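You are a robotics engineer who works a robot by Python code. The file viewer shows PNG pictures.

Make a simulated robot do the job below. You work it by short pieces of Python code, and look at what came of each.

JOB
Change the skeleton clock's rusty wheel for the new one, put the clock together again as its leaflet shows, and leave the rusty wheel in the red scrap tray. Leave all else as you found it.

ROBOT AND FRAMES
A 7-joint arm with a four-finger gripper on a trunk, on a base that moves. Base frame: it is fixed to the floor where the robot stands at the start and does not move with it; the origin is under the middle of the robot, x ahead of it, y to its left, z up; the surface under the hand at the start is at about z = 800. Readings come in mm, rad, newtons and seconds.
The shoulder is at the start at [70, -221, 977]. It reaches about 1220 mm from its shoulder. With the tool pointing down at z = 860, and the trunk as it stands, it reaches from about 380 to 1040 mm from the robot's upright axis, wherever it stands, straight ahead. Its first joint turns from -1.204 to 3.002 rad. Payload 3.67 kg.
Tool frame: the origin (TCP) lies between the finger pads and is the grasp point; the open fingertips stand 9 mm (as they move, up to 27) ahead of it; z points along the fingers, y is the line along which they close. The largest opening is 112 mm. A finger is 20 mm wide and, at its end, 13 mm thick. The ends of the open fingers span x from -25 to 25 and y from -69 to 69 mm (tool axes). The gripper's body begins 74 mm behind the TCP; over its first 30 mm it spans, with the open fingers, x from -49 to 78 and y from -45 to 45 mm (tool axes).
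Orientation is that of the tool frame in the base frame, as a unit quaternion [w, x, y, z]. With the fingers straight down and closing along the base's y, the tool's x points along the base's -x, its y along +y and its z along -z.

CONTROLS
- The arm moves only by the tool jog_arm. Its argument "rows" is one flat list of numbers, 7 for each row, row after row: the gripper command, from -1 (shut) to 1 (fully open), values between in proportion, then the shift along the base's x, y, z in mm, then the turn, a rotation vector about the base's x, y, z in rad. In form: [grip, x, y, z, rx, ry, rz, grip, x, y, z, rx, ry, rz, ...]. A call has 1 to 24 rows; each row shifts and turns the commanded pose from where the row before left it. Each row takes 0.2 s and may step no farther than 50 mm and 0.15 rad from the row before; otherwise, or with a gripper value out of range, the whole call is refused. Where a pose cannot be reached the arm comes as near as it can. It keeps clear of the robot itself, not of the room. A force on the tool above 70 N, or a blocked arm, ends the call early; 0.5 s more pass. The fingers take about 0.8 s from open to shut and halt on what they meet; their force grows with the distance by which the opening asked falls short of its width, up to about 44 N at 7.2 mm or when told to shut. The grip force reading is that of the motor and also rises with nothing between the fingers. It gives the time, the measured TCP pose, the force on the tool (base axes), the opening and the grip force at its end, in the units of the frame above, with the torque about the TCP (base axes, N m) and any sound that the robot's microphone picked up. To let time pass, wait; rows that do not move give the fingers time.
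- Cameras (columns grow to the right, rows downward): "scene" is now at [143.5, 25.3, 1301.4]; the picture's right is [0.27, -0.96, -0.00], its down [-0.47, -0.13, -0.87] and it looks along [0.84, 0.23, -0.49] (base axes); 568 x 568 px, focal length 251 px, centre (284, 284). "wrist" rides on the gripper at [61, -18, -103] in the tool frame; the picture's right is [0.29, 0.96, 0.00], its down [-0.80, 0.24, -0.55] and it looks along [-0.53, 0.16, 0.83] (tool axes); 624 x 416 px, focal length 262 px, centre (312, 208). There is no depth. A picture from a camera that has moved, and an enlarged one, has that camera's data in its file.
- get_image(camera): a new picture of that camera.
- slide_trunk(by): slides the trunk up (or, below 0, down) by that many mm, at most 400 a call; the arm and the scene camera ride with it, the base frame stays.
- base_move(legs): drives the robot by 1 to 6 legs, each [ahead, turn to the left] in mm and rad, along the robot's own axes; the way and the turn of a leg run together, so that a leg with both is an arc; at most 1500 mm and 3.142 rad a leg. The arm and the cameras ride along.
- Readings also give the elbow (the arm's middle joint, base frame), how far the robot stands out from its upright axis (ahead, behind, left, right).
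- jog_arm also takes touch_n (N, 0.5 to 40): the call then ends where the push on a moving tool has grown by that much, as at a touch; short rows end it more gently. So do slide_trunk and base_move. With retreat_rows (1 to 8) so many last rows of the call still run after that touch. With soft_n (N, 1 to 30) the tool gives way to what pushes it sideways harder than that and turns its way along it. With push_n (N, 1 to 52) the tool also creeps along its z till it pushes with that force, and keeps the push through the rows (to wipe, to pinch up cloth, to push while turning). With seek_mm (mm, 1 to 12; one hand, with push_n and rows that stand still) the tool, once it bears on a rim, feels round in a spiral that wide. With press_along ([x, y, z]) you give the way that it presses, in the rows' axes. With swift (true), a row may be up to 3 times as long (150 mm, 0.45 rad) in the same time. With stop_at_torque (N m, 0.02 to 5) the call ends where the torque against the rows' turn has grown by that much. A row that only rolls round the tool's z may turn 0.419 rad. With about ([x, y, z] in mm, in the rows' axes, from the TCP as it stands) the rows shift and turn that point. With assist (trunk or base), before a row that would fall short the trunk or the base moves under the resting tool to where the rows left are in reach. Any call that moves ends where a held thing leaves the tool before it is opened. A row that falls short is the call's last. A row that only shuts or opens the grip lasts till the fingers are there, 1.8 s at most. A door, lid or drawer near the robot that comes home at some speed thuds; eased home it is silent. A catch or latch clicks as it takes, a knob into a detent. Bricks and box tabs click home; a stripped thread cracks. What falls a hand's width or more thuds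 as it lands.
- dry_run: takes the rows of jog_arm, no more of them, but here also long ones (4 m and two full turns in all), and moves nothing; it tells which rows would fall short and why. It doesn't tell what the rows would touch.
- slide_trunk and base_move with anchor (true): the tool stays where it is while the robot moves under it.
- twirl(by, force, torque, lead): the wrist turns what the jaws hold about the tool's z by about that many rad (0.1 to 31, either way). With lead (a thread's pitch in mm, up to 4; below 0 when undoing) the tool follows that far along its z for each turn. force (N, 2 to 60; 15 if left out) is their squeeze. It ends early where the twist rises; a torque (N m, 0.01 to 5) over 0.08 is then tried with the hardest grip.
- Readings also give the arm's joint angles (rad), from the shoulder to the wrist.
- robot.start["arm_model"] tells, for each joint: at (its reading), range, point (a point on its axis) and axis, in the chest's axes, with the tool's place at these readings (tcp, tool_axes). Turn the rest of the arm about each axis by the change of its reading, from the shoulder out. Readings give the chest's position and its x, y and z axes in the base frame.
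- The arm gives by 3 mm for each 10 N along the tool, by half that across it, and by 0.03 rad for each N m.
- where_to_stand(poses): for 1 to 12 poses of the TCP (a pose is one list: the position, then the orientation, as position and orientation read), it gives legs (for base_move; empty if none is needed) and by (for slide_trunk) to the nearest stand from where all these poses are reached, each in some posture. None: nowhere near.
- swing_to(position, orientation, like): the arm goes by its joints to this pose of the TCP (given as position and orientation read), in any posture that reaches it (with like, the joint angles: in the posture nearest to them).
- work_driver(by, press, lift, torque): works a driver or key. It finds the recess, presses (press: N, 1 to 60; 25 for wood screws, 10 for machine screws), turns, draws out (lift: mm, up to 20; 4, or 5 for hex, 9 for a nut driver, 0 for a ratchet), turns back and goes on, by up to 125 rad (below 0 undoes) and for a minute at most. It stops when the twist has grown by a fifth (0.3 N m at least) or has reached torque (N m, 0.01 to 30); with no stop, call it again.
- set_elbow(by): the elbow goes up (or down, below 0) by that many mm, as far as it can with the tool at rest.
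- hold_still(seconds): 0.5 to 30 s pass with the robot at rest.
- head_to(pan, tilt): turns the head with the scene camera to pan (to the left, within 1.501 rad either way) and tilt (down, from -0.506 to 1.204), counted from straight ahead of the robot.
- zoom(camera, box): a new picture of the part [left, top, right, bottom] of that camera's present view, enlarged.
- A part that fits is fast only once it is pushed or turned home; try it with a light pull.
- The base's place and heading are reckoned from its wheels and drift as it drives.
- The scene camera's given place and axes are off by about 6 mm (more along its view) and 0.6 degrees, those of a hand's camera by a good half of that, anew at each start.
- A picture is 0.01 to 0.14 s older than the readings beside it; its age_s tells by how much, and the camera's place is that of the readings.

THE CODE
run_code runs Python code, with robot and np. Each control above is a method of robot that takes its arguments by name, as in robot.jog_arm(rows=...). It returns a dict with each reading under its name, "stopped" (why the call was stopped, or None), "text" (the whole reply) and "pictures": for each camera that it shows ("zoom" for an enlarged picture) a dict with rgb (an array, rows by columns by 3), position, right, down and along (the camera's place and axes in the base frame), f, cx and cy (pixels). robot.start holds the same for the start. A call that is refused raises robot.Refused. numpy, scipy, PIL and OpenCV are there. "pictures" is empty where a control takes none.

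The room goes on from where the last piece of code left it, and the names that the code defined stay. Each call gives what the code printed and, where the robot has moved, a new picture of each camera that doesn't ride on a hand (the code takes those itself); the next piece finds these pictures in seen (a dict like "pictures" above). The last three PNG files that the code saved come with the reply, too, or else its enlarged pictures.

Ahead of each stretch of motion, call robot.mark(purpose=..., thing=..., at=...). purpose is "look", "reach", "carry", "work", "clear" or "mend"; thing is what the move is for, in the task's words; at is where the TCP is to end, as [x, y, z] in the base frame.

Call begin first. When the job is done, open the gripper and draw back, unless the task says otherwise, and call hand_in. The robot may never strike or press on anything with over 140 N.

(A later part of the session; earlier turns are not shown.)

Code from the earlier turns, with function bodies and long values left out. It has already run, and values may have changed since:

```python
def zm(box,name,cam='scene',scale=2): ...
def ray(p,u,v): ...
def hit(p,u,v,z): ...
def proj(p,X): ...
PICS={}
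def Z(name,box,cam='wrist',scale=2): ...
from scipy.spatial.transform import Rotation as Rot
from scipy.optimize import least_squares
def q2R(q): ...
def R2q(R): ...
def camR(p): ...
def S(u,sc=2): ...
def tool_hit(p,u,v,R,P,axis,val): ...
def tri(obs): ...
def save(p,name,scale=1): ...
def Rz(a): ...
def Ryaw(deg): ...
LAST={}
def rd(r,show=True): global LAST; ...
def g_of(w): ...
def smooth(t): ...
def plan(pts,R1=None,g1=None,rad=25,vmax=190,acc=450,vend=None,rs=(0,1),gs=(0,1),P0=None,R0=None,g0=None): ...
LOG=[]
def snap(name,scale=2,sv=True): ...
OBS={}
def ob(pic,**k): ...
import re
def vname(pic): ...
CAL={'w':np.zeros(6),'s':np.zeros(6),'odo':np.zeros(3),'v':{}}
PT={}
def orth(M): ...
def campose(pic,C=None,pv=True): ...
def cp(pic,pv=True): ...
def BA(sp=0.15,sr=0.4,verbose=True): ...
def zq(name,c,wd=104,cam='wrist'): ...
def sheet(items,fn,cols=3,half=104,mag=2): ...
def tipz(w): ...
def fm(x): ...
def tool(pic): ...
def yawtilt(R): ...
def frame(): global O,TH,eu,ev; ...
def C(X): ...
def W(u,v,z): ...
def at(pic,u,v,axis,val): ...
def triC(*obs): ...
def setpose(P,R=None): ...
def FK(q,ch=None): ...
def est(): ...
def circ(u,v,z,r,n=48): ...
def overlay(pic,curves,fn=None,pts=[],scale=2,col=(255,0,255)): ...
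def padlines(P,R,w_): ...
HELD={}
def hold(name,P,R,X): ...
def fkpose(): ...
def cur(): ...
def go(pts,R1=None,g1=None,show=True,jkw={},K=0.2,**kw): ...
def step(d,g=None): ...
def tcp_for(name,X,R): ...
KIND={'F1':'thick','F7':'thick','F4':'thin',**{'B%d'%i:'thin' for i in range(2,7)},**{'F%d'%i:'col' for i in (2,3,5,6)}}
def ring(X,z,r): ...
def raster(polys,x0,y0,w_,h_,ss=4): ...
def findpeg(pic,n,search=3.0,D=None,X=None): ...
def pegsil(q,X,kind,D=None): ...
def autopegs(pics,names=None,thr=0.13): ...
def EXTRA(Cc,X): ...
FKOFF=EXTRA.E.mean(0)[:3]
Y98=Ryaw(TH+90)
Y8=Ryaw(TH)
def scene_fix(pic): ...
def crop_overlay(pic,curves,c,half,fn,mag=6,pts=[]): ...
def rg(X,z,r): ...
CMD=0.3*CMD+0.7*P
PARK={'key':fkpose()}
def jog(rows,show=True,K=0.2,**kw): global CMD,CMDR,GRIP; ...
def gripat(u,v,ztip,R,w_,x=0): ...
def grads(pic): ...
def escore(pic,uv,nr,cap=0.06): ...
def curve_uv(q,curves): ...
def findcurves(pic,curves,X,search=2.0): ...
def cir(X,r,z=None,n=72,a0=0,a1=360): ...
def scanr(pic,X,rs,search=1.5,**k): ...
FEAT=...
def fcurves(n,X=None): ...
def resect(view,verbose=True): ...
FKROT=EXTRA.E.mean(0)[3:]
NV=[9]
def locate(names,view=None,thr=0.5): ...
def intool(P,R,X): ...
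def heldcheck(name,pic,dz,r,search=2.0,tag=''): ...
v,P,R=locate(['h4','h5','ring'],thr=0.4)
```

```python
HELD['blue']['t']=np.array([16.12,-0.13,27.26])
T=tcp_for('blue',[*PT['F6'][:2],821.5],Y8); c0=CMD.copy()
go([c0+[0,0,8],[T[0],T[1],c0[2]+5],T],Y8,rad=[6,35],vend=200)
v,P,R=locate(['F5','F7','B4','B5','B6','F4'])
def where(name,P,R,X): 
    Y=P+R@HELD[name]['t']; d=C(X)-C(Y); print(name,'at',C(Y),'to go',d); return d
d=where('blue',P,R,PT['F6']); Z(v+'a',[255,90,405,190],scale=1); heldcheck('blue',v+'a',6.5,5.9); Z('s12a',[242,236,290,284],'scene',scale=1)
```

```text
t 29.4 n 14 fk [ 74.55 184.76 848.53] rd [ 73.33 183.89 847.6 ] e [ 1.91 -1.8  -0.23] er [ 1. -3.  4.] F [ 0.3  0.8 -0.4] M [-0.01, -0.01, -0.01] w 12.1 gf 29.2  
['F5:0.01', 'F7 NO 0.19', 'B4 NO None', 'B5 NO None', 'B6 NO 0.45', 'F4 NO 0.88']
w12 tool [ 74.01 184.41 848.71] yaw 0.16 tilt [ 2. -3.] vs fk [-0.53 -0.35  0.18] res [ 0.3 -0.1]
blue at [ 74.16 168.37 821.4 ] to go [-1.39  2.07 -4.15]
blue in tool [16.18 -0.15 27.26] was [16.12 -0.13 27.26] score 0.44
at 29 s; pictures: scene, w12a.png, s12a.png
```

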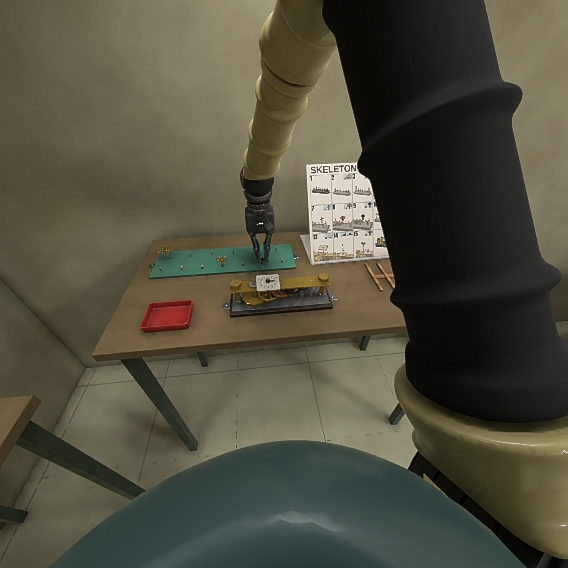

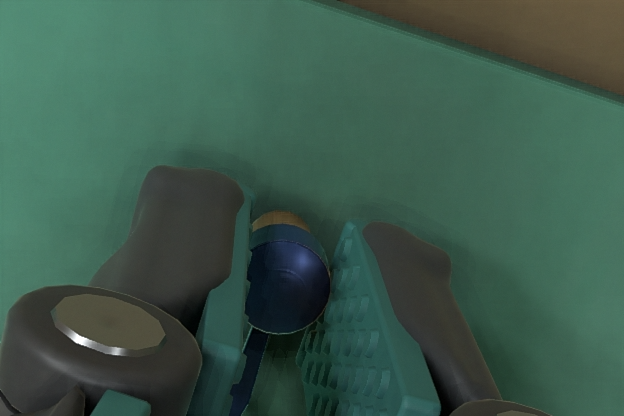

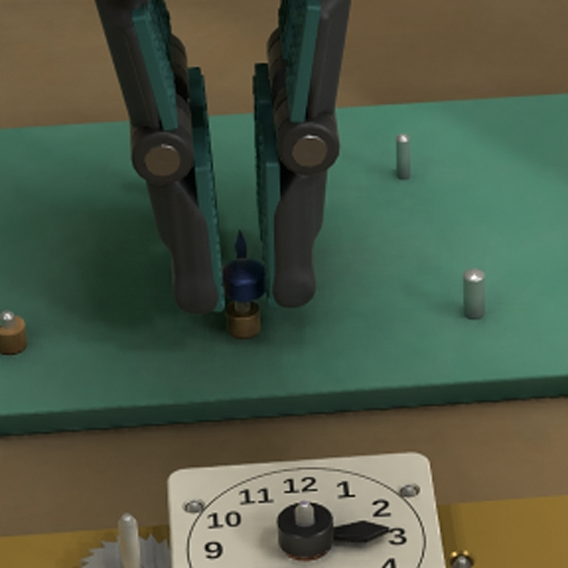

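```python
def errdata():
    Pc=np.zeros(3); Rc=np.eye(3); out=[]; qprev=np.array(PICS['w1']['read']['joint angles']); P1,R1,_=FK(qprev,PICS['w1']['read']); Pc=P1.copy(); Rc=R1.copy()
    for ch,kw,r in LOG:
        m=re.search(r'row (\d+)',r['stopped'] or ''); n=int(m.group(1)) if m else len(ch)
        for row in ch[:n]: Pc=Pc+np.array(row[1:4]); Rc=Rot.from_rotvec(row[4:7]).as_matrix()@Rc
        q=np.array(r['joint angles']); Pf,Rf,J=FK(q,r)
        if r['stopped']:
            d=np.array(ch[n-1][1:4]); d/=np.linalg.norm(d)+1e-9; Pc=Pc+d*((Pf-Pc)@d)
        e=np.r_[Pf-Pc,Rot.from_matrix(Rf@Rc.T).as_rotvec()*1000]
        last=np.array(ch[max(0,n-2):n])[:,1:].sum(0)*np.array([1,1,1,1e3,1e3,1e3])
        out.append(dict(e=e,J=J,q=q,dq=(q-qprev)*1000,last=last,F=np.array(r['wrist_force']),dql=np.linalg.pinv(J)@last)); qprev=q
    return out
ED=errdata()
for a in ED: print('e',a['e'].round(1),'last',a['last'][:3].round(1),'dq',a['dq'].round(0),'pinv',a['dql'].round(0))
```

```text
e [-0.5  1.4  1.  -2.7  1.   3.3] last [-14.5  18.3 -11.7] dq [ -21.   55.  246.  155. -134.  108. -352.] pinv [-11.  -2.  42.  26. -13.  25. -35.]
e [ 1.6 -0.4  1.1 -4.5 -1.5 -5.2] last [-15.2  16.3 -13.5] dq [ -82.   49.  204.  103. -149.   86. -332.] pinv [-24.  -2.  45.  22. -27.  24. -55.]
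e [ 0.1  1.7 -0.5 -1.9  2.5  2.7] last [ -0.1  -0.  -16.3] dq [-52. -22. -14.  49. -29. 103.  12.] pinv [-20.  -9.  -7.  12. -11.  34.   5.]
e [ 0.7  1.1 -0.5 -0.8  1.7  0.5] last [ 1.7 -1.9  1.3] dq [ 2.  3. -5. -2.  0. -2.  2.] pinv [ 2.  2. -4. -2.  1. -3.  1.]
e [ 0.5  2.1  0.7 -0.4  0.3 -0.4] last [0. 0. 0.] dq [ 2. -2.  2.  0.  2.  0.  2.] pinv [0. 0. 0. 0. 0. 0. 0.]
e [-0.   1.3 -0.5  3.5 -2.1  1.3] last [0. 0. 7.] dq [ 12.   6.   2.  -1.   3. -10.  -4.] pinv [  8.   4.   3.  -5.   4. -15.  -3.]
e [ 0.5  1.4 -0.5 -0.8  2.   1.3] last [  0.    0.  -19.7] dq [-351. -117.   52. -472.   19. -100.  -75.] pinv [-20.  -5.  -7.  10.  -7.  31.   5.]
e [ 0.6  1.5  0.   1.8  3.2 -1.5] last [ 0.   0.  -3.5] dq [-23.  -4.  -9.   7.  -5.  33.   4.] pinv [-4. -1. -1.  1. -1.  5.  1.]
e [ 0.6  1.4 -0.1  1.7  3.3 -1.6] last [0. 0. 0.] dq [0. 0. 0. 0. 0. 0. 0.] pinv [0. 0. 0. 0. 0. 0. 0.]
e [ 1.4  1.1 -0.3 -4.   1.9  0.1] last [  0.    0.  -14.8] dq [ 417. -199. -352.  472.  517.  177. 1064.] pinv [-21.  -1.   0.  10.   1.  31.  -0.]
e [ 1.7  1.3 -0.3 -3.6  1.   1.2] last [0. 0. 0.] dq [ 0.  0.  0.  0.  0.  1. -1.] pinv [0. 0. 0. 0. 0. 0. 0.]
e [-0.3  0.1  0.4 -3.6  0.9  1.2] last [ 0.  0. 10.] dq [ 32.   2.   0.  -9.  -2. -41.   1.] pinv [ 14.   1.  -0.  -7.  -1. -21.   0.]
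e [-0.8 -1.  -0.2  1.2 -3.   3.2] last [  0.    0.  -14.2] dq [-348.   42.  -60. -367.  -32.  -13.  -40.] pinv [-18.   0.   0.   5.   0.  23.  -0.]
at 29 s; pictures: none, as the robot has not moved
```

```python
jog([step((d[0]*0.45,d[1]*0.45,-1.2)),step((d[0]*0.4,d[1]*0.4,-1.3))],K=0)
v,P,R=locate(['F5','F7']); d=where('blue',P,R,PT['F6']); zq('tmp',(266,260),48,'scene'); save(PICS['tmp'],'o.png')
```

```text
t 30.1 n 2 fk [ 73.73 187.47 846.2 ] rd [ 73.2  187.04 845.2 ] e [ 1.89 -0.49 -0.01] er [ 1. -2.  1.] F [-0.  -0.1  0.9] M [0.0, -0.01, 0.03] w 12.1 gf 28.8  
['F5:0.01', 'F7 NO 0.21']
w13 tool [ 73.16 187.01 846.3 ] yaw 0.06 tilt [ 2. -3.] vs fk [-0.56 -0.46  0.09] res [ 0.1 -0. ]
blue at [ 73.28 170.99 818.98] to go [-0.51 -0.54 -1.73]
at 30 s; pictures: scene, o.png
```

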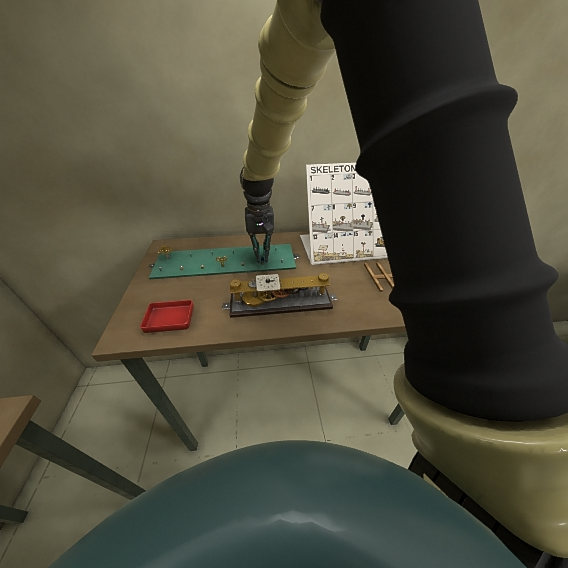

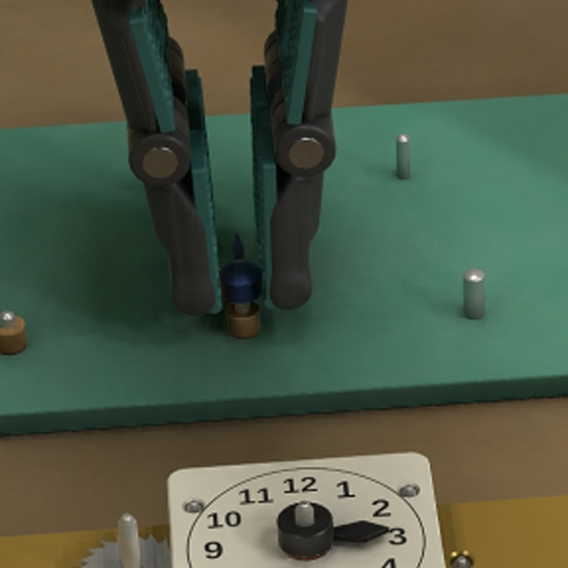

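```python
jog([step((-0.3,-0.4,-1.5)),step((0,0,-2)),step((0,0,-2)),step((0,0,-1.5)),step((0,0,-1))],K=0,touch_n=5)
v,P,R=locate(['F5','F7']); d=where('blue',P,R,PT['F6']); Z(v+'a',[255,90,405,190],scale=1); heldcheck('blue',v+'a',6.5,5.9); zq('tmp',(266,260),48,'scene'); save(PICS['tmp'],'o.png')
```

```text
t 31.8 n 5 fk [ 72.85 186.71 841.32] rd [ 72.33 185.96 840.9 ] e [ 1.32 -0.85  0.  ] er [-2. -3.  3.] F [ 2.5 -1.4  1. ] M [-0.1, 0.02, 0.07] w 12.1 gf 28.4 stopped in row 5 (touch) 
['F5:0.01', 'F7 NO 0.22']
w14 tool [ 72.37 186.33 840.92] yaw 0.2 tilt [-2. -4.] vs fk [-0.48 -0.38 -0.4 ] res [ 0.2 -0.3]
blue at [ 72.62 170.32 813.6 ] to go [0.15 0.13 3.65]
blue in tool [16.31 -0.17 27.26] was [16.12 -0.13 27.26] score 0.48
at 32 s; pictures: scene, w14a.png, o.png
```

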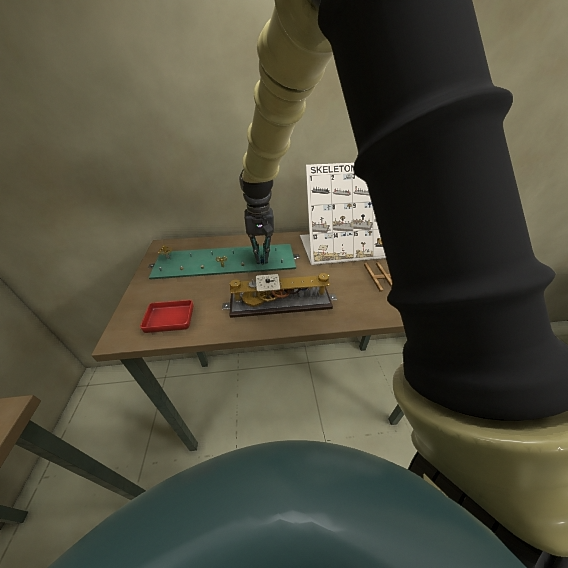

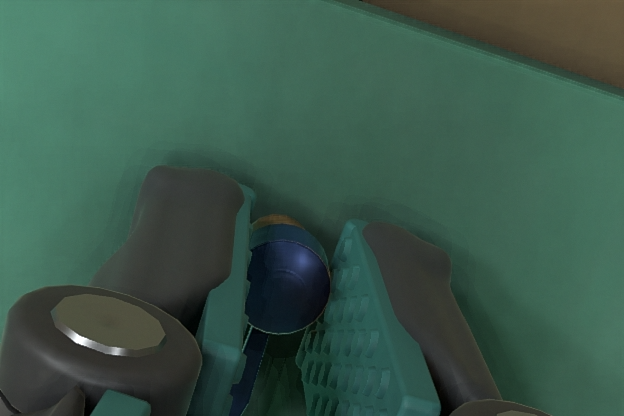

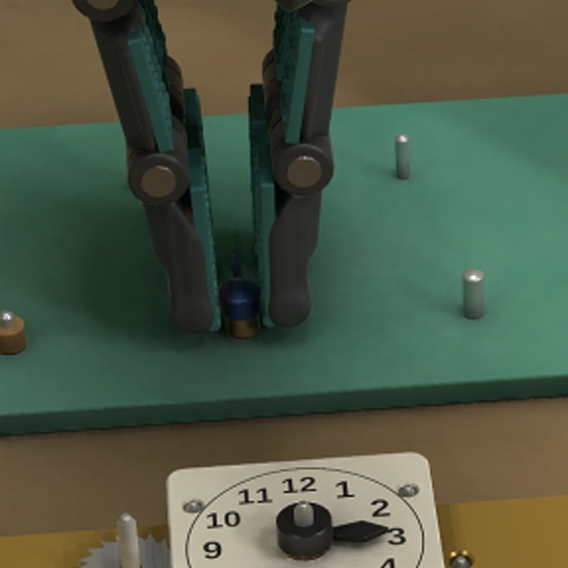

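```python
PARK['blue']=(P.copy(),R.copy())
def release(thing,w_):
    robot.mark(purpose='clear',thing=thing,at=list(map(float,CMD+[0,0,25]))); return jog([step((0,0,0),g_of(w_))],K=0)
release('blue minute hand',20)
T=gripat(81.55,0.05,875.3,Y98,12,15)
robot.mark(purpose='reach',thing='black hour hand',at=list(map(float,T)))
c0=CMD.copy()
go([[c0[0],c0[1],935],[T[0],T[1],940],T+[0,0,1]],Y98,g_of(21),rad=[35,16],rs=(0.08,0.85),gs=(0.1,0.5),vend=200)
v,P,R=locate(['h4','h5','ring','F5','F6'],thr=0.4); print('hub bottom in tool',intool(P,R,W(81.55,0.05,873.7)),'tip',tipz(12))
Z(v+'a',[235,70,415,190]); overlay(v+'a',[cir(PT['blue'],5.9,879.7),cir(PT['blue'],5.9,873.7)]+padlines(P,R,LAST['grip_width']))
```

```text
t 32.3 n 1 fk [ 71.2  185.79 840.51] rd [ 71.75 186.15 840.5 ] e [-0.33 -1.77 -0.81] er [-2. -2.  6.] F [ 1.4 -0.3  0.8] M [-0.04, 0.01, -0.01] w 20.1 gf 0.2  
t 36.4 n 19 fk [ 66.21  -0.89 902.46] rd [ 66.59   0.43 902.3 ] e [-0.34 -0.94 -0.19] er [ 1. -4. -2.] F [-0.8  0.9  0.8] M [-0.01, 0.03, 0.01] w 20.1 gf 0.0  
['h4:0.75', 'h5:0.87', 'ring:0.51', 'F5:0.02', 'F6 NO 0.53']
w15 tool [ 66.18  -0.68 902.18] yaw 89.88 tilt [ 1. -3.] vs fk [-0.03  0.21 -0.28] res [ 0.1 -0.6 -0.3  0.2 -0.1  0.2  0.3 -0.1]
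hub bottom in tool [15.39 -0.67 28.47] tip 26.353571634472843
at 36 s; pictures: scene, w15a.png
```

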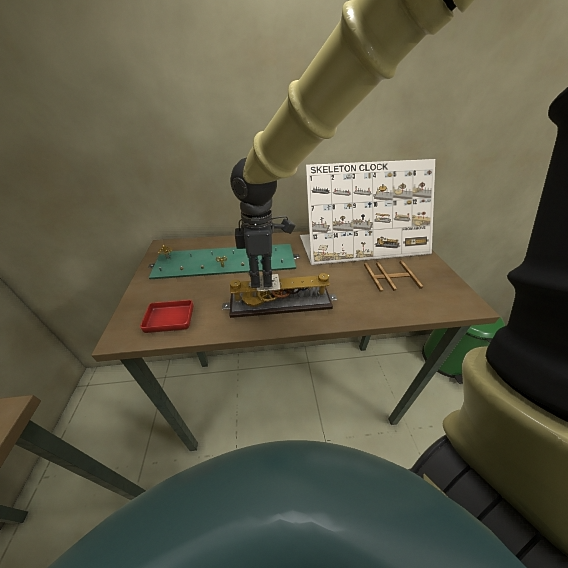

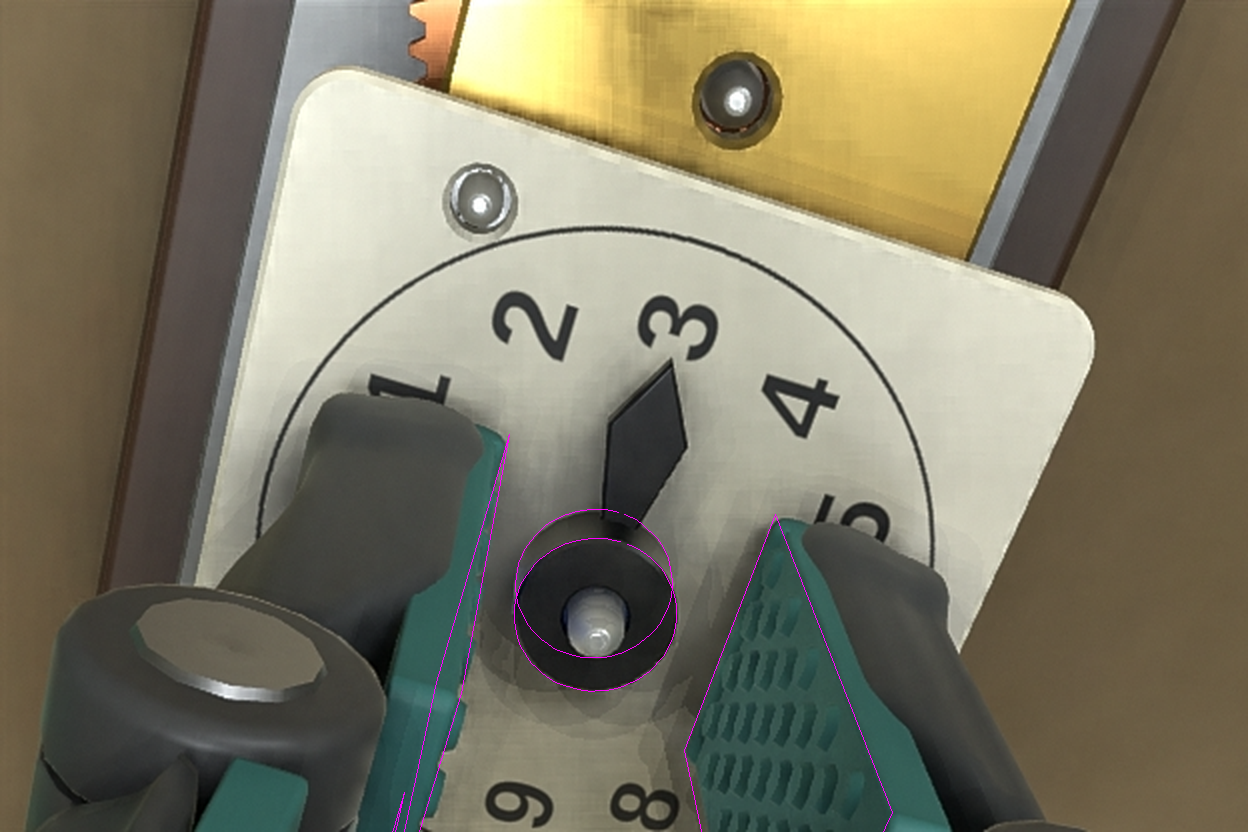

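```python
jog([step((0,0.4,-0.5),g_of(16)),step((0,0,0),g_of(6))],K=0)
v,P,R=locate(['h4','h5','ring','F5'],thr=0.4); hold('black',P,R,W(81.55,0.05,873.7))
Z(v+'a',[255,90,405,190],scale=1); heldcheck('black',v+'a',6.0,5.9)
```

```text
t 37.4 n 2 fk [ 66.57   0.78 902.5 ] rd [ 66.66   0.22 901.5 ] e [0.08 0.52 0.39] er [ 4. -4. -2.] F [-1.2 -0.4  1.4] M [-0.01, 0.01, -0.05] w 12.0 gf 29.1  
['h4:0.77', 'h5:0.88', 'ring:0.53', 'F5:0.02']
w16 tool [ 66.38  -0.13 901.81] yaw 89.85 tilt [ 5. -4.] vs fk [-0.19 -0.91 -0.69] res [ 0.1 -0.3 -0.2 -0.4 -0.2  0.9  0.5  0.1]
held black [15.29 -0.1  28.05]
black in tool [15.5  -0.12 28.05] was [15.29 -0.1  28.05] score 0.46
at 37 s; pictures: scene, w16a.png
```

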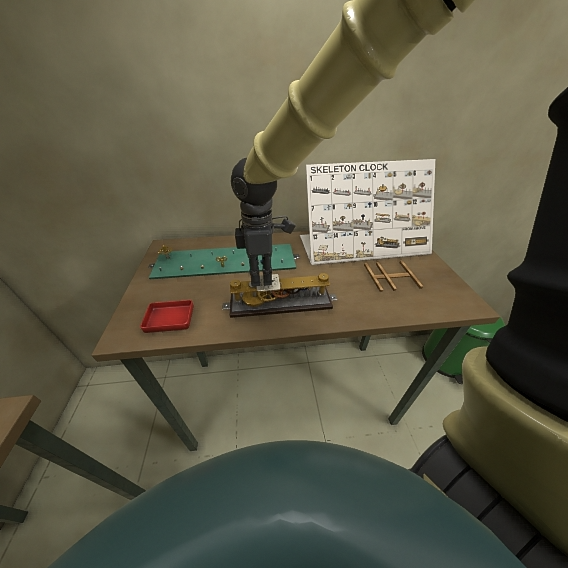

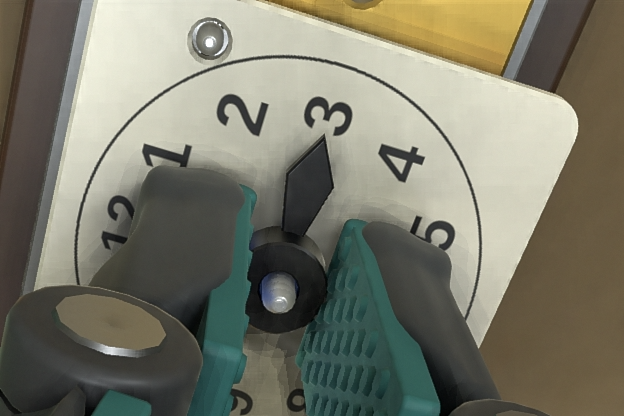

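```python
HELD['black']['t']=np.array([15.38,-0.1,28.05])
def carry(first,pts,R1=None,g1=None,K=0.2,**kw):
    """slow straight lift, then on along pts in the same call"""
    rows=[step((0,0,z)) for z in first]; P0=CMD+[0,0,sum(first)]
    rr=plan(pts,R1,g1,P0=P0,**kw)
    return jog(rows+rr,K=K)
T=tcp_for('black',[*PT['F5'][:2],820.5],Y98); c0=CMD.copy()
robot.mark(purpose='carry',thing='black hour hand',at=list(map(float,T-[0,0,7])))
carry([1.5,3,5,5],[c0+[0,0,34],[T[0],T[1],c0[2]+30],T],Y98,rad=[9,35],vend=200)
v,P,R=locate(['B5','B4','B3','B6']); d=where('black',P,R,PT['F5']); Z(v+'a',[255,90,405,190]); heldcheck('black',v+'a',6.0,5.9)
overlay(v+'a',[cir(P+R@HELD['black']['t']+[0,0,6],5.9),cir(PT['F5'],4.46,813.3),cir(PT['F5'],4.46,806.7)])
```

```text
t 41.7 n 19 fk [ -7.33 169.84 847.45] rd [ -6.63 170.11 846.  ] e [-1.56 -0.43 -1.1 ] er [ 2. -0. -3.] F [-0.5 -0.9  0.1] M [0.0, 0.01, 0.05] w 12.0 gf 29.2  {'heard': 'pop'}
['B4:0.02', 'B3 NO 0.15']
w17 tool [ -7.16 170.19 847.56] yaw 89.83 tilt [3. 0.] vs fk [0.17 0.35 0.1 ] res [-0.  -0.2]
black at [  8.15 170.25 819.47] to go [ 1.46  0.13 -2.21]
black in tool [15.53 -0.1  28.05] was [15.38 -0.1  28.05] score 0.47
at 42 s; pictures: scene, w17a.png
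```

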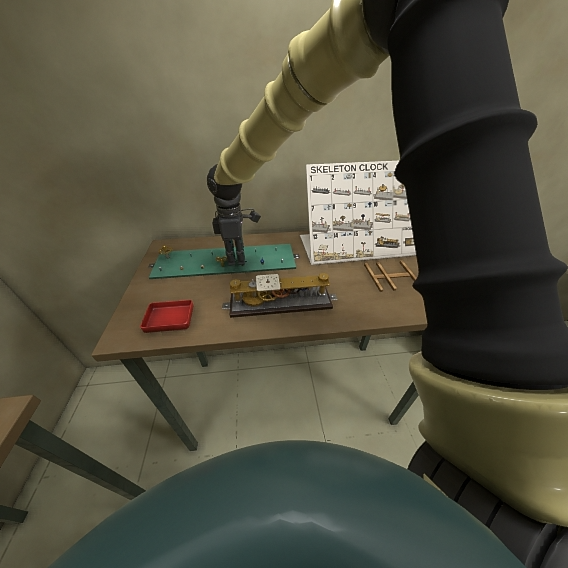

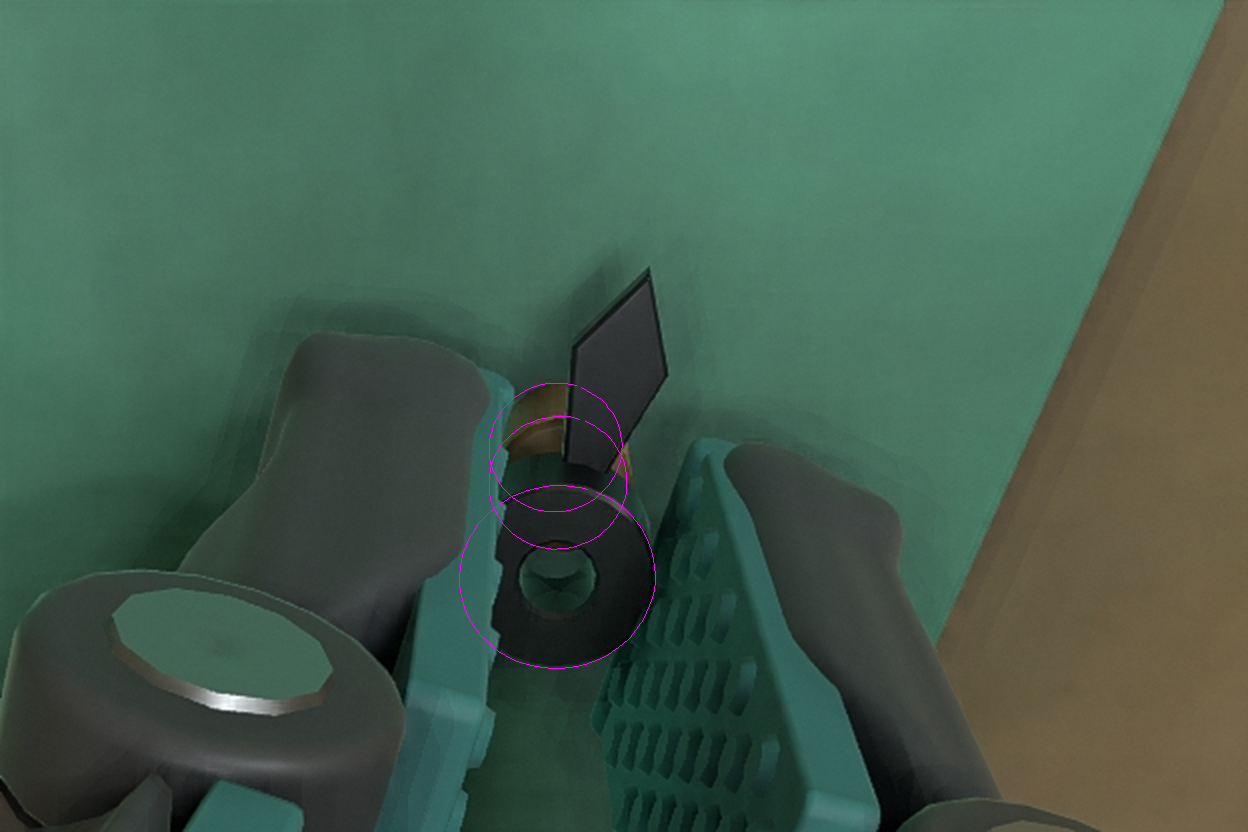

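```python
def setdown(d,depth,touch=5,gain=0.65,first=0.6,sz=2.0):
    n=int(np.ceil((depth-first)/sz)); rows=[step((d[0]*gain,d[1]*gain,-first))]+[step((0,0,-(depth-first)/n))]*n
    return jog(rows,K=0,touch_n=touch)
setdown((1.35,0),8.5)
v,P,R=locate(['B5','B4','B3']); d=where('black',P,R,PT['F5']); Z(v+'a',[255,90,405,190],scale=1); heldcheck('black',v+'a',6.0,5.9); zq('tmp',(241,260),48,'scene'); save(PICS['tmp'],'o.png')
```

```text
t 43.4 n 5 fk [ -5.32 169.59 841.49] rd [ -4.88 169.64 842.3 ] e [-0.11 -0.6   0.  ] er [-0.  2. -3.] F [-1.   0.1  0.7] M [0.0, -0.01, -0.01] w 12.0 gf 28.8 stopped in row 5 (touch) 
['B5 NO None', 'B4:0.03', 'B3 NO 0.36']
w18 tool [ -5.48 170.26 842.02] yaw 89.79 tilt [1. 1.] vs fk [-0.16  0.67  0.52] res [-0.4  0.1]
black at [  9.86 170.27 813.94] to go [-0.25  0.11  3.32]
black in tool [15.52 -0.14 28.05] was [15.38 -0.1  28.05] score 0.47
at 43 s; pictures: scene, w18a.png, o.png
```

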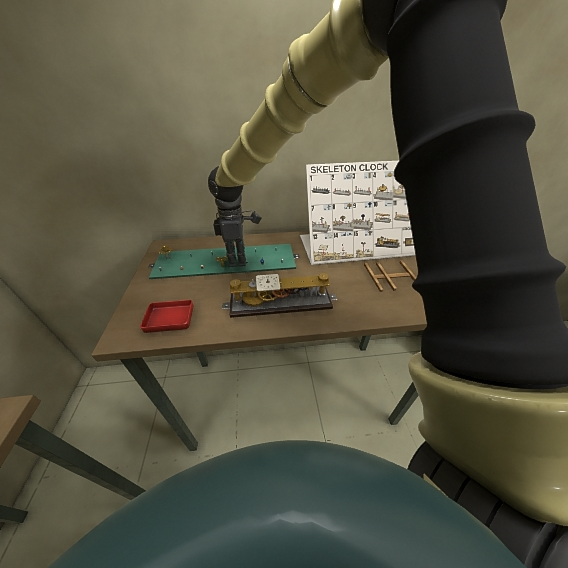

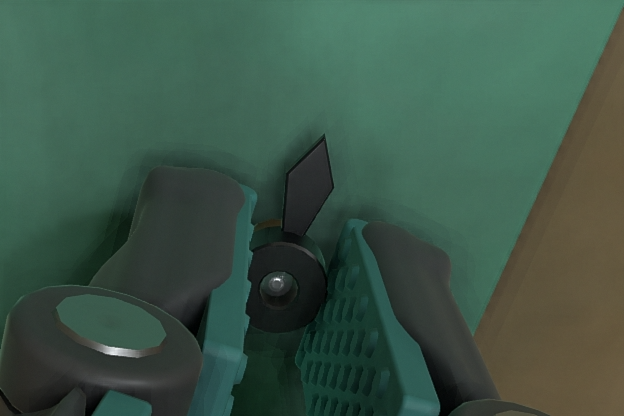

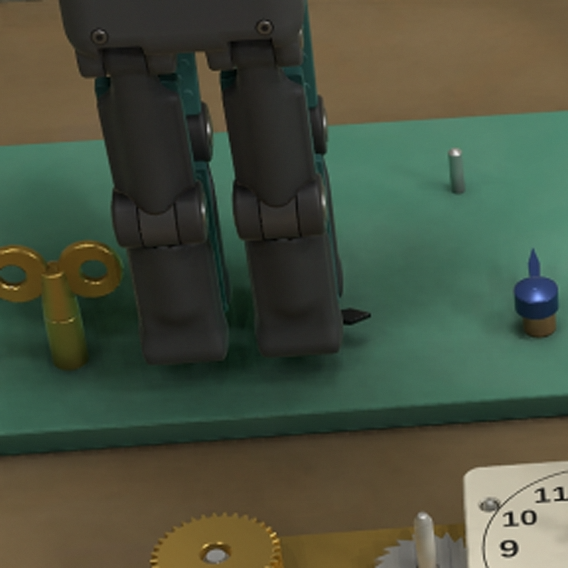

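```python
PARK['black']=(P.copy(),R.copy())
release('black hour hand',20)
T=gripat(81.55,0.05,867.3,Y98,58,0)
robot.mark(purpose='reach',thing='dial',at=list(map(float,T)))
c0=CMD.copy()
go([[c0[0],c0[1],930],[T[0],T[1],935],T],Y98,g_of(70),rad=[35,18],gs=(0.2,0.7),vend=200)
v,P,R=locate(['h4','h5','ring','F7'],thr=0.4); print('dial top centre in tool',intool(P,R,W(81.55,0.05,872.8)),'tip',tipz(58))
Z(v+'a',[200,70,470,250]); overlay(v+'a',padlines(P,R,LAST['grip_width'])); Z('s19a',[238,252,302,316],'scene')
```

```text
t 44.1 n 1 fk [ -5.07 169.91 841.48] rd [ -4.64 169.9  842.  ] e [ 0.13 -0.28 -0.01] er [-1.  1. -1.] F [-0.1 -0.   0.3] M [-0.01, 0.02, 0.0] w 20.0 gf 0.0  
t 47.8 n 16 fk [ 80.29  -1.42 895.49] rd [ 80.63  -0.38 893.7 ] e [-1.26 -1.47  3.  ] er [ 3. -3. -1.] F [-0.5  0.7  0.3] M [0.01, -0.01, -0.01] w 69.2 gf 0.0  
['h4:0.61', 'h5:0.84', 'ring:0.77']
w19 tool [ 81.26  -1.45 893.8 ] yaw 89.91 tilt [ 3. -3.] vs fk [ 0.97 -0.02 -1.69] res [ 0.2 -0.8 -0.4  0.8  0.3 -0.8]
dial top centre in tool [ 0.35 -1.43 21.01] tip 25.189803498634255
at 48 s; pictures: scene, w19a.png, s19a.png
```

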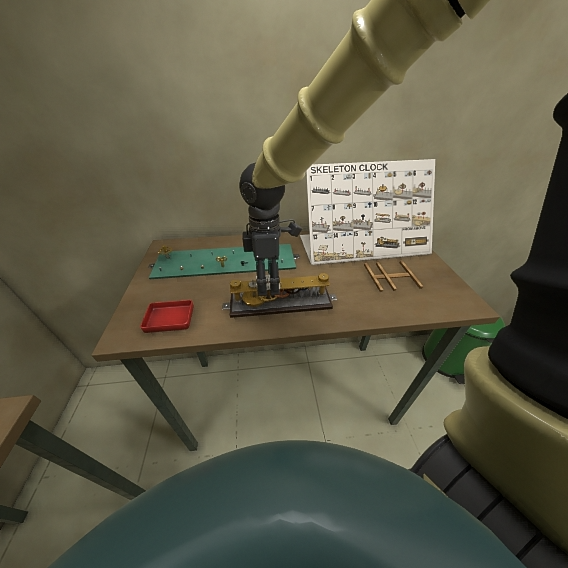

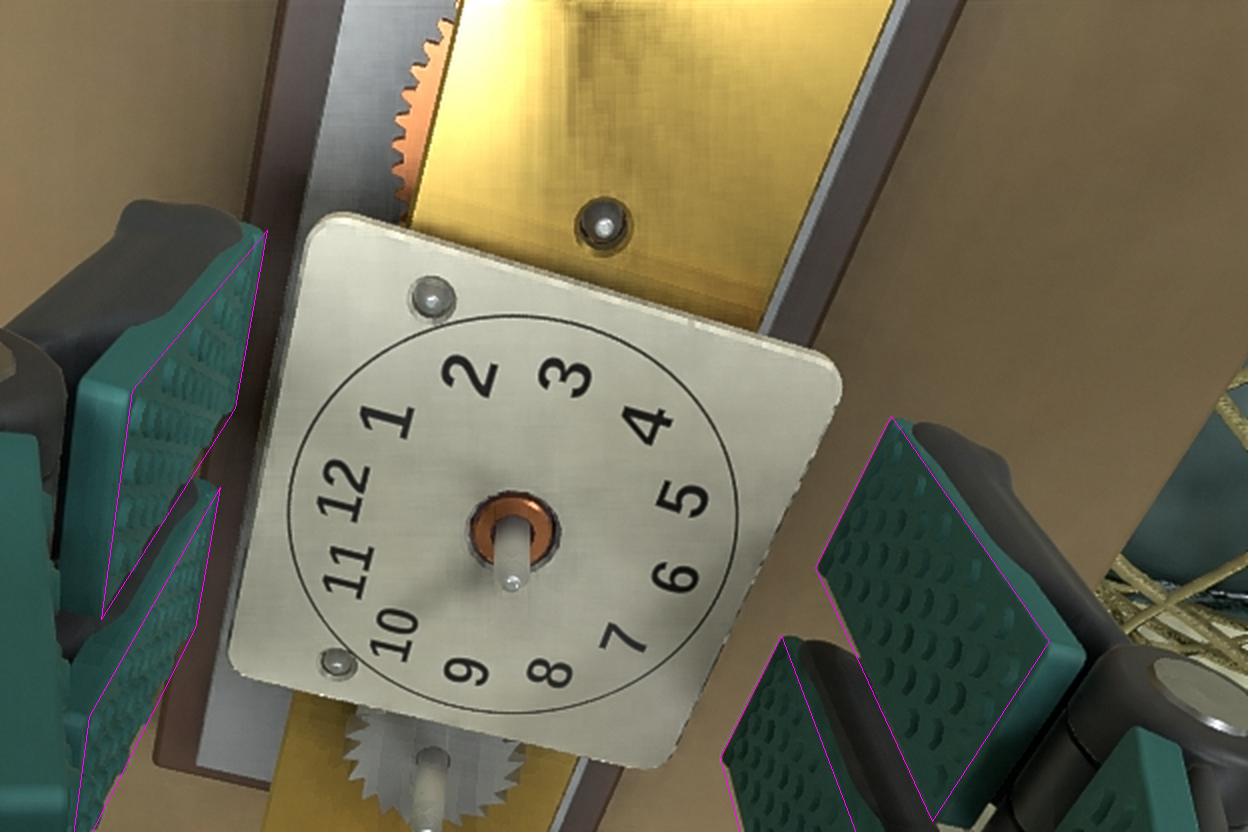

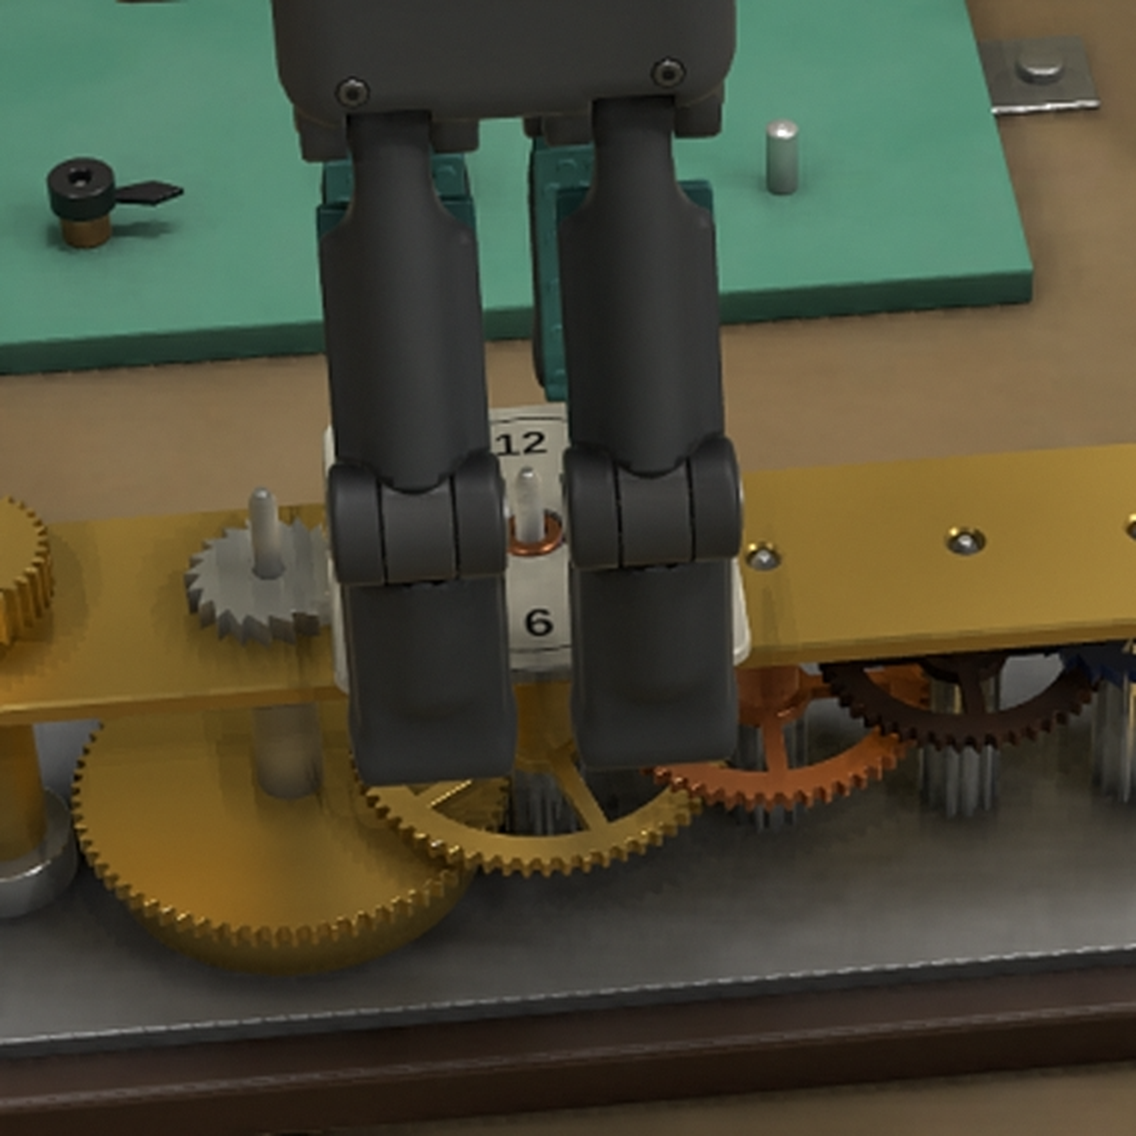

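```python
jog([step((0.1,0.7,-0.6),g_of(63)),step((0,0,0),g_of(53))],K=0)
v,P,R=locate(['h4','h5','ring'],thr=0.4); hold('dial',P,R,W(81.55,0.05,872.8))
Z(v+'a',[200,70,470,250],scale=1); DIALREF=v+'a'
```

```text
t 49.2 n 2 fk [ 81.2    0.24 895.42] rd [ 80.42  -1.06 893.4 ] e [-0.2  -0.21  2.93] er [ 1. -2. -2.] F [ 1.2 -0.1  1.4] M [0.02, -0.03, -0.02] w 57.6 gf 26.0  
['h4:0.55', 'h5:0.79', 'ring:0.69']
w20 tool [ 81.52  -0.1  893.26] yaw 89.88 tilt [ 3. -2.] vs fk [ 0.32 -0.35 -2.16] res [ 0.1 -0.2 -0.6  1.1  0.7 -1.7]
held dial [ 0.08 -0.1  20.46]
at 49 s; pictures: scene, w20a.png
```

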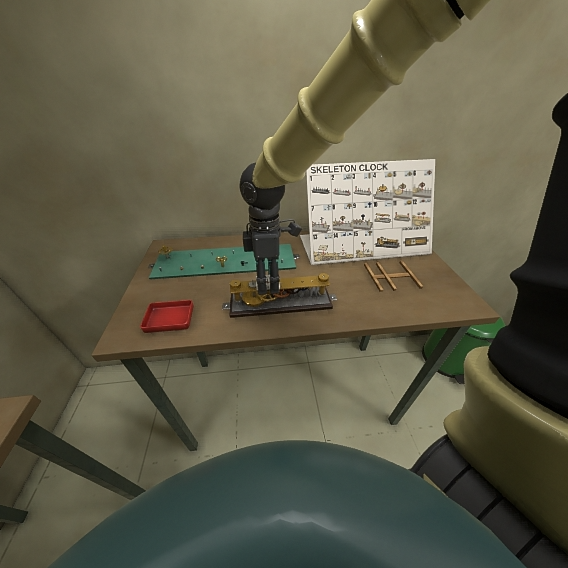

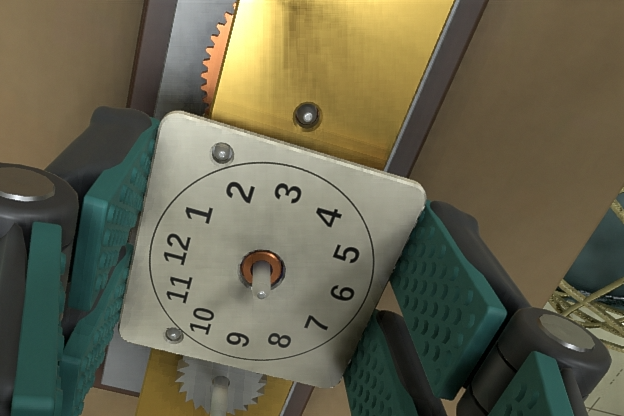

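```python
def resect(view,verbose=True):
    pics=[p for p in OBS if vname(p)==view]; rr=PICS[view]['read']; Pf,Rf,_=FK(rr['joint angles'],rr); Pf=Pf+FKOFF; Pr=np.array(rr['position'])+RDOFF
    def res(e):
        CAL['v'][view]=e; out=list(e/np.array([.8,.8,.8,2.5,2.5,2.5])); P,R=tool(view)
        out+=list((P-Pf)/0.8)+list((P-Pr)/0.8)+list((Rot.from_matrix(Rf.T@R).as_rotvec()*1000-FKROT)/1.4)
        for pic in pics:
            q=cp(pic)
            for n,uv in OBS[pic].items():
                if n in PT:
                    dz=(PT[n]-q['position'])@q['along']; out+=list((proj(q,PT[n])-np.array(uv)/2)/np.hypot(0.6,0.1*q['f']/dz))
        return np.array(out)
    s_=least_squares(res,np.zeros(6),loss='soft_l1',f_scale=2); res(s_.x); P,R=tool(view)
    if verbose: print(view,'tool',C(P),'yaw',round(yawtilt(R)[0]-TH,2),'tilt',yawtilt(R)[1].round(0),'vs fk',(C(P)-C(Pf)),'res',s_.fun[15:].round(1))
    return P,R
VS=['w%d'%i for i in (1,2,3,4,5,6,7,9,10,11,12,13,14,15,16,17,18,19,20)]
A=np.array([tool(v_)[0]-np.array(PICS[v_]['read']['position']) for v_ in VS]); RDOFF=A.mean(0); print('reading',RDOFF,A.std(0))
B=np.array([tool(v_)[0]-FK(PICS[v_]['read']['joint angles'],PICS[v_]['read'])[0] for v_ in VS]); print('fk',B.mean(0),B.std(0)); FKOFF=B.mean(0)
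def fkpose():
    Pf,Rf,J=FK(LAST['joint angles']); return (Pf+FKOFF+np.array(LAST['position'])+RDOFF)/2,Rf
P,R=resect('w20'); hold('dial',P,R,W(81.55,0.05,872.8)); CMD=0.5*CMD+0.5*P
T=tcp_for('dial',W(422.8,103,814),Y8); c0=CMD.copy()
robot.mark(purpose='carry',thing='dial',at=list(map(float,T-[0,0,5])))
carry([1.5,3,5,6],[c0+[0,0,42],[T[0],T[1],c0[2]+30],T],Y8,rad=[11,40],rs=(0.1,0.85),vend=200)
v,P,R=locate([]); Z(v+'a',[170,30,500,250],scale=2)
rails=[[W(u+a,5.6,807.4),W(u+a,135.1,807.4)] for u in (402.8,442.8,522.8) for a in (-4,4)]
overlay(v+'a',rails+[cir(P+R@HELD['dial']['t'],25.3)]+padlines(P,R,57.6))
```

```text
reading [ 0.18 -0.13  0.11] [0.68 0.65 0.74]
fk [ 0.71 -0.19  0.5 ] [0.35 0.39 0.66]
w20 tool [ 81.45  -0.17 892.91] yaw 89.89 tilt [ 3. -2.] vs fk [ 0.34 -0.35 -2.29] res [ 0.  -0.1 -0.4  0.6  0.5 -1.2]
held dial [ 0.15 -0.16 20.11]
t 55.0 n 26 fk [423.9  101.   834.55] rd [424.55 100.77 834.1 ] e [ 1.26 -2.15  0.44] er [ 3. -4.  0.] F [ 0.3  0.7 -0.5] M [-0.03, 0.02, 0.0] w 57.6 gf 25.7  
[]
w21 tool [423.47 100.62 834.49] yaw -0.0 tilt [ 2. -5.] vs fk [ 0.36 -0.46 -0.41] res []
at 55 s; pictures: scene, w21a.png
```

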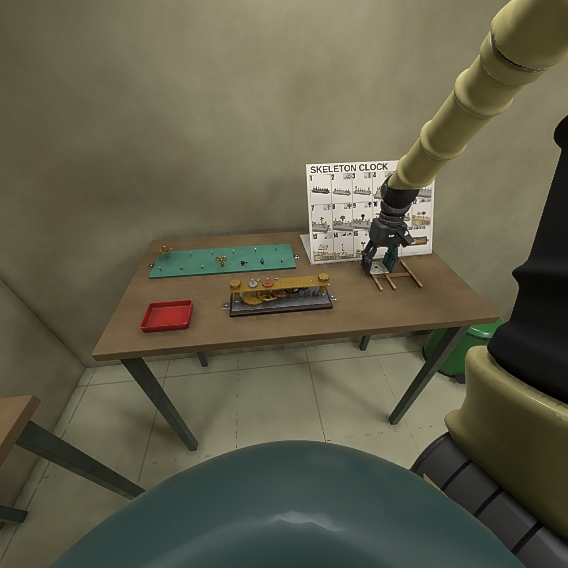

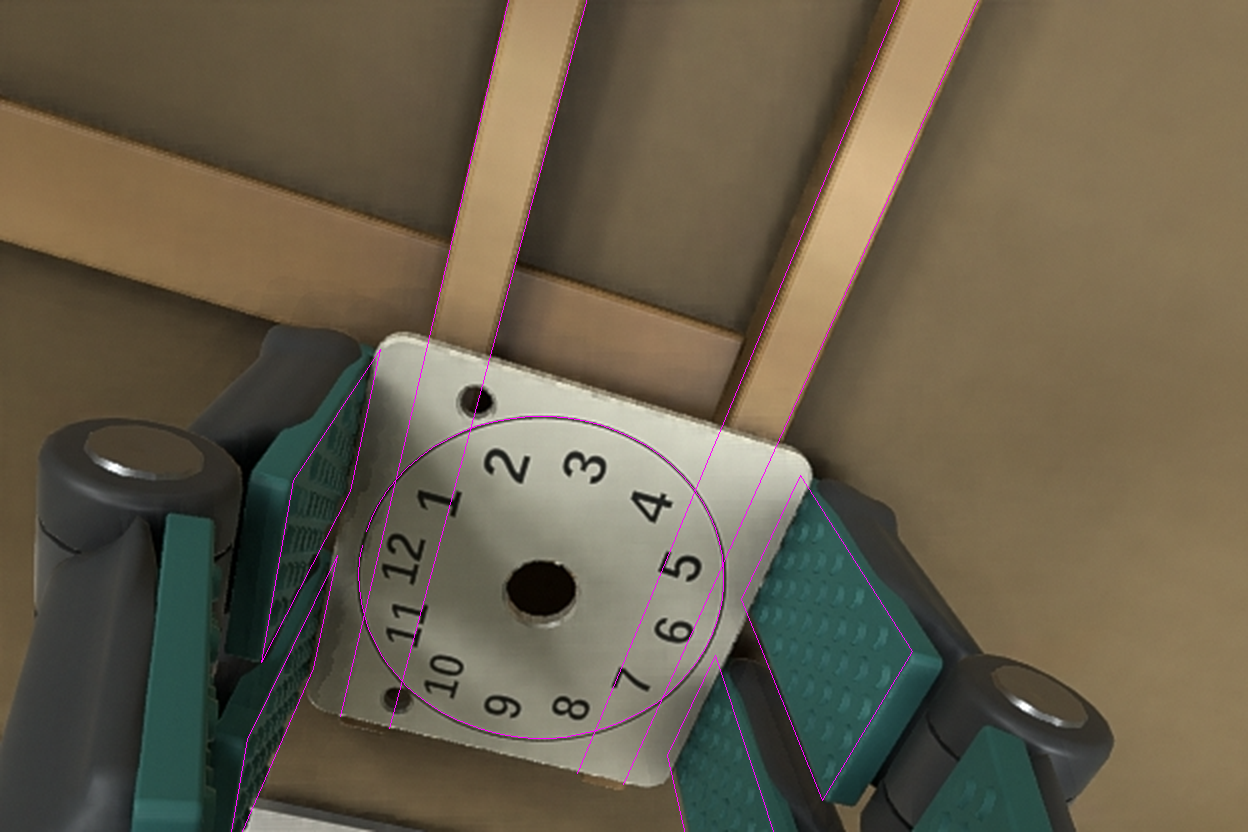

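```python
setdown((-0.6,2.0),8.5,touch=4,gain=1,first=1.5)
v,P,R=locate([]); print(C(P+R@HELD['dial']['t'])); Z(v+'a',[170,30,500,250],scale=1); zq('tmp',(385,268),56,'scene'); save(PICS['tmp'],'o.png')
```

```text
t 56.2 n 5 fk [422.74 103.78 832.05] rd [422.63 103.49 830.8 ] e [ 0.45 -0.95  0.  ] er [ 1. -1.  0.] F [-0.3 -0.3  2.2] M [-0.02, 0.01, -0.02] w 57.6 gf 26.0 stopped in row 4 (touch) 
[]
w22 tool [422.67 103.74 832.27] yaw -0.0 tilt [ 2. -3.] vs fk [-0.02 -0.16 -0.92] res []
[422.81 103.65 812.16]
at 56 s; pictures: scene, w22a.png, o.png
```

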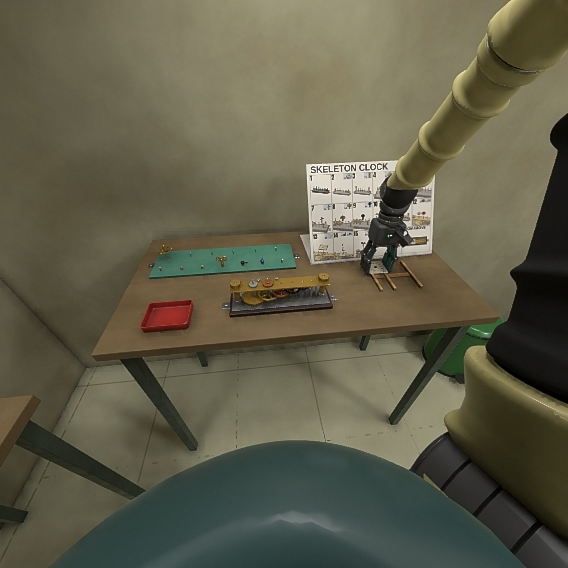

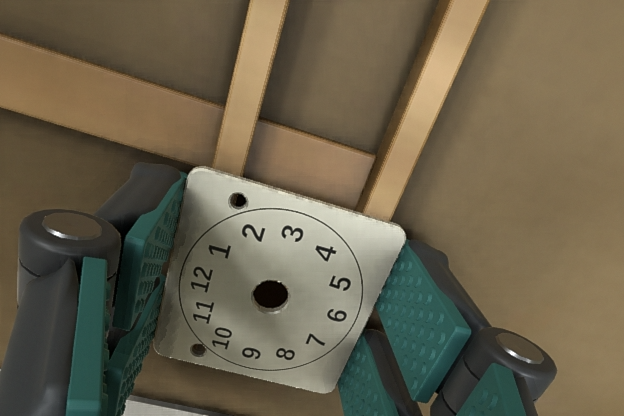

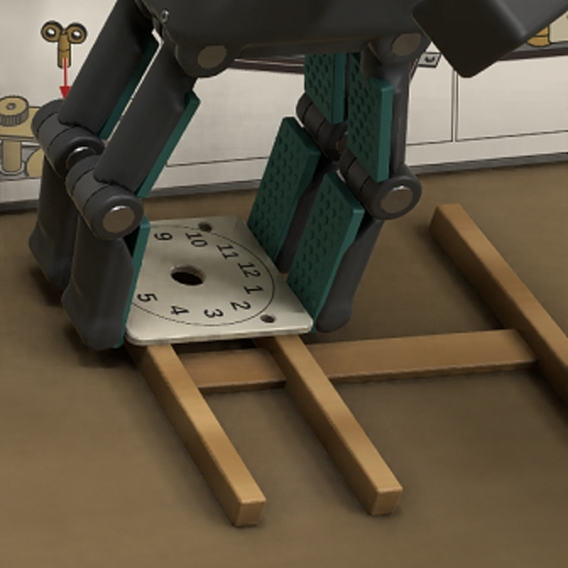

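```python
zq('s22a',(380,275),24,'scene'); save(PICS['s22a'],'s22a.png',2)
zq('s22b',(390,280),64,'scene'); 
print([triC((a,*p1),(b,*p2)) for a,p1,b,p2 in [('s0c3',(335,732),'w0rack',(1028,198))]])
print('rail edges at z=809.5',[at('w22a',*uv,'z',809.5)[:2] for uv in [(500,10),(574,10),(436,330),(490,330),(905,10),(975,10)]])
print('rail edges at z=809.5',[at('w21a',*uv,'z',809.5)[:2] for uv in [(507,10),(582,10),(900,10),(973,10)]])
print('bar',[at('w22a',*uv,'z',804.5)[:2] for uv in [(10,75),(10,218),(600,270),(300,300)]])
```

```text
[(array([402.87,   6.15, 806.62]), [0.09, 0.09])]
rail edges at z=809.5 [array([446.49,  40.2 ]), array([439.12,  37.99]), array([445.28,  73.74]), array([438.97,  71.83]), array([406.23,  28.13]), array([399.29,  26.05])]
rail edges at z=809.5 [array([446.63,  36.93]), array([439.04,  34.65]), array([406.92,  25.02]), array([399.57,  22.82])]
bar [array([497.57,  61.8 ]), array([497.49,  77.13]), array([427.8 ,  62.29]), array([462.58,  76.47])]
at 56 s; pictures: s22a.png
```

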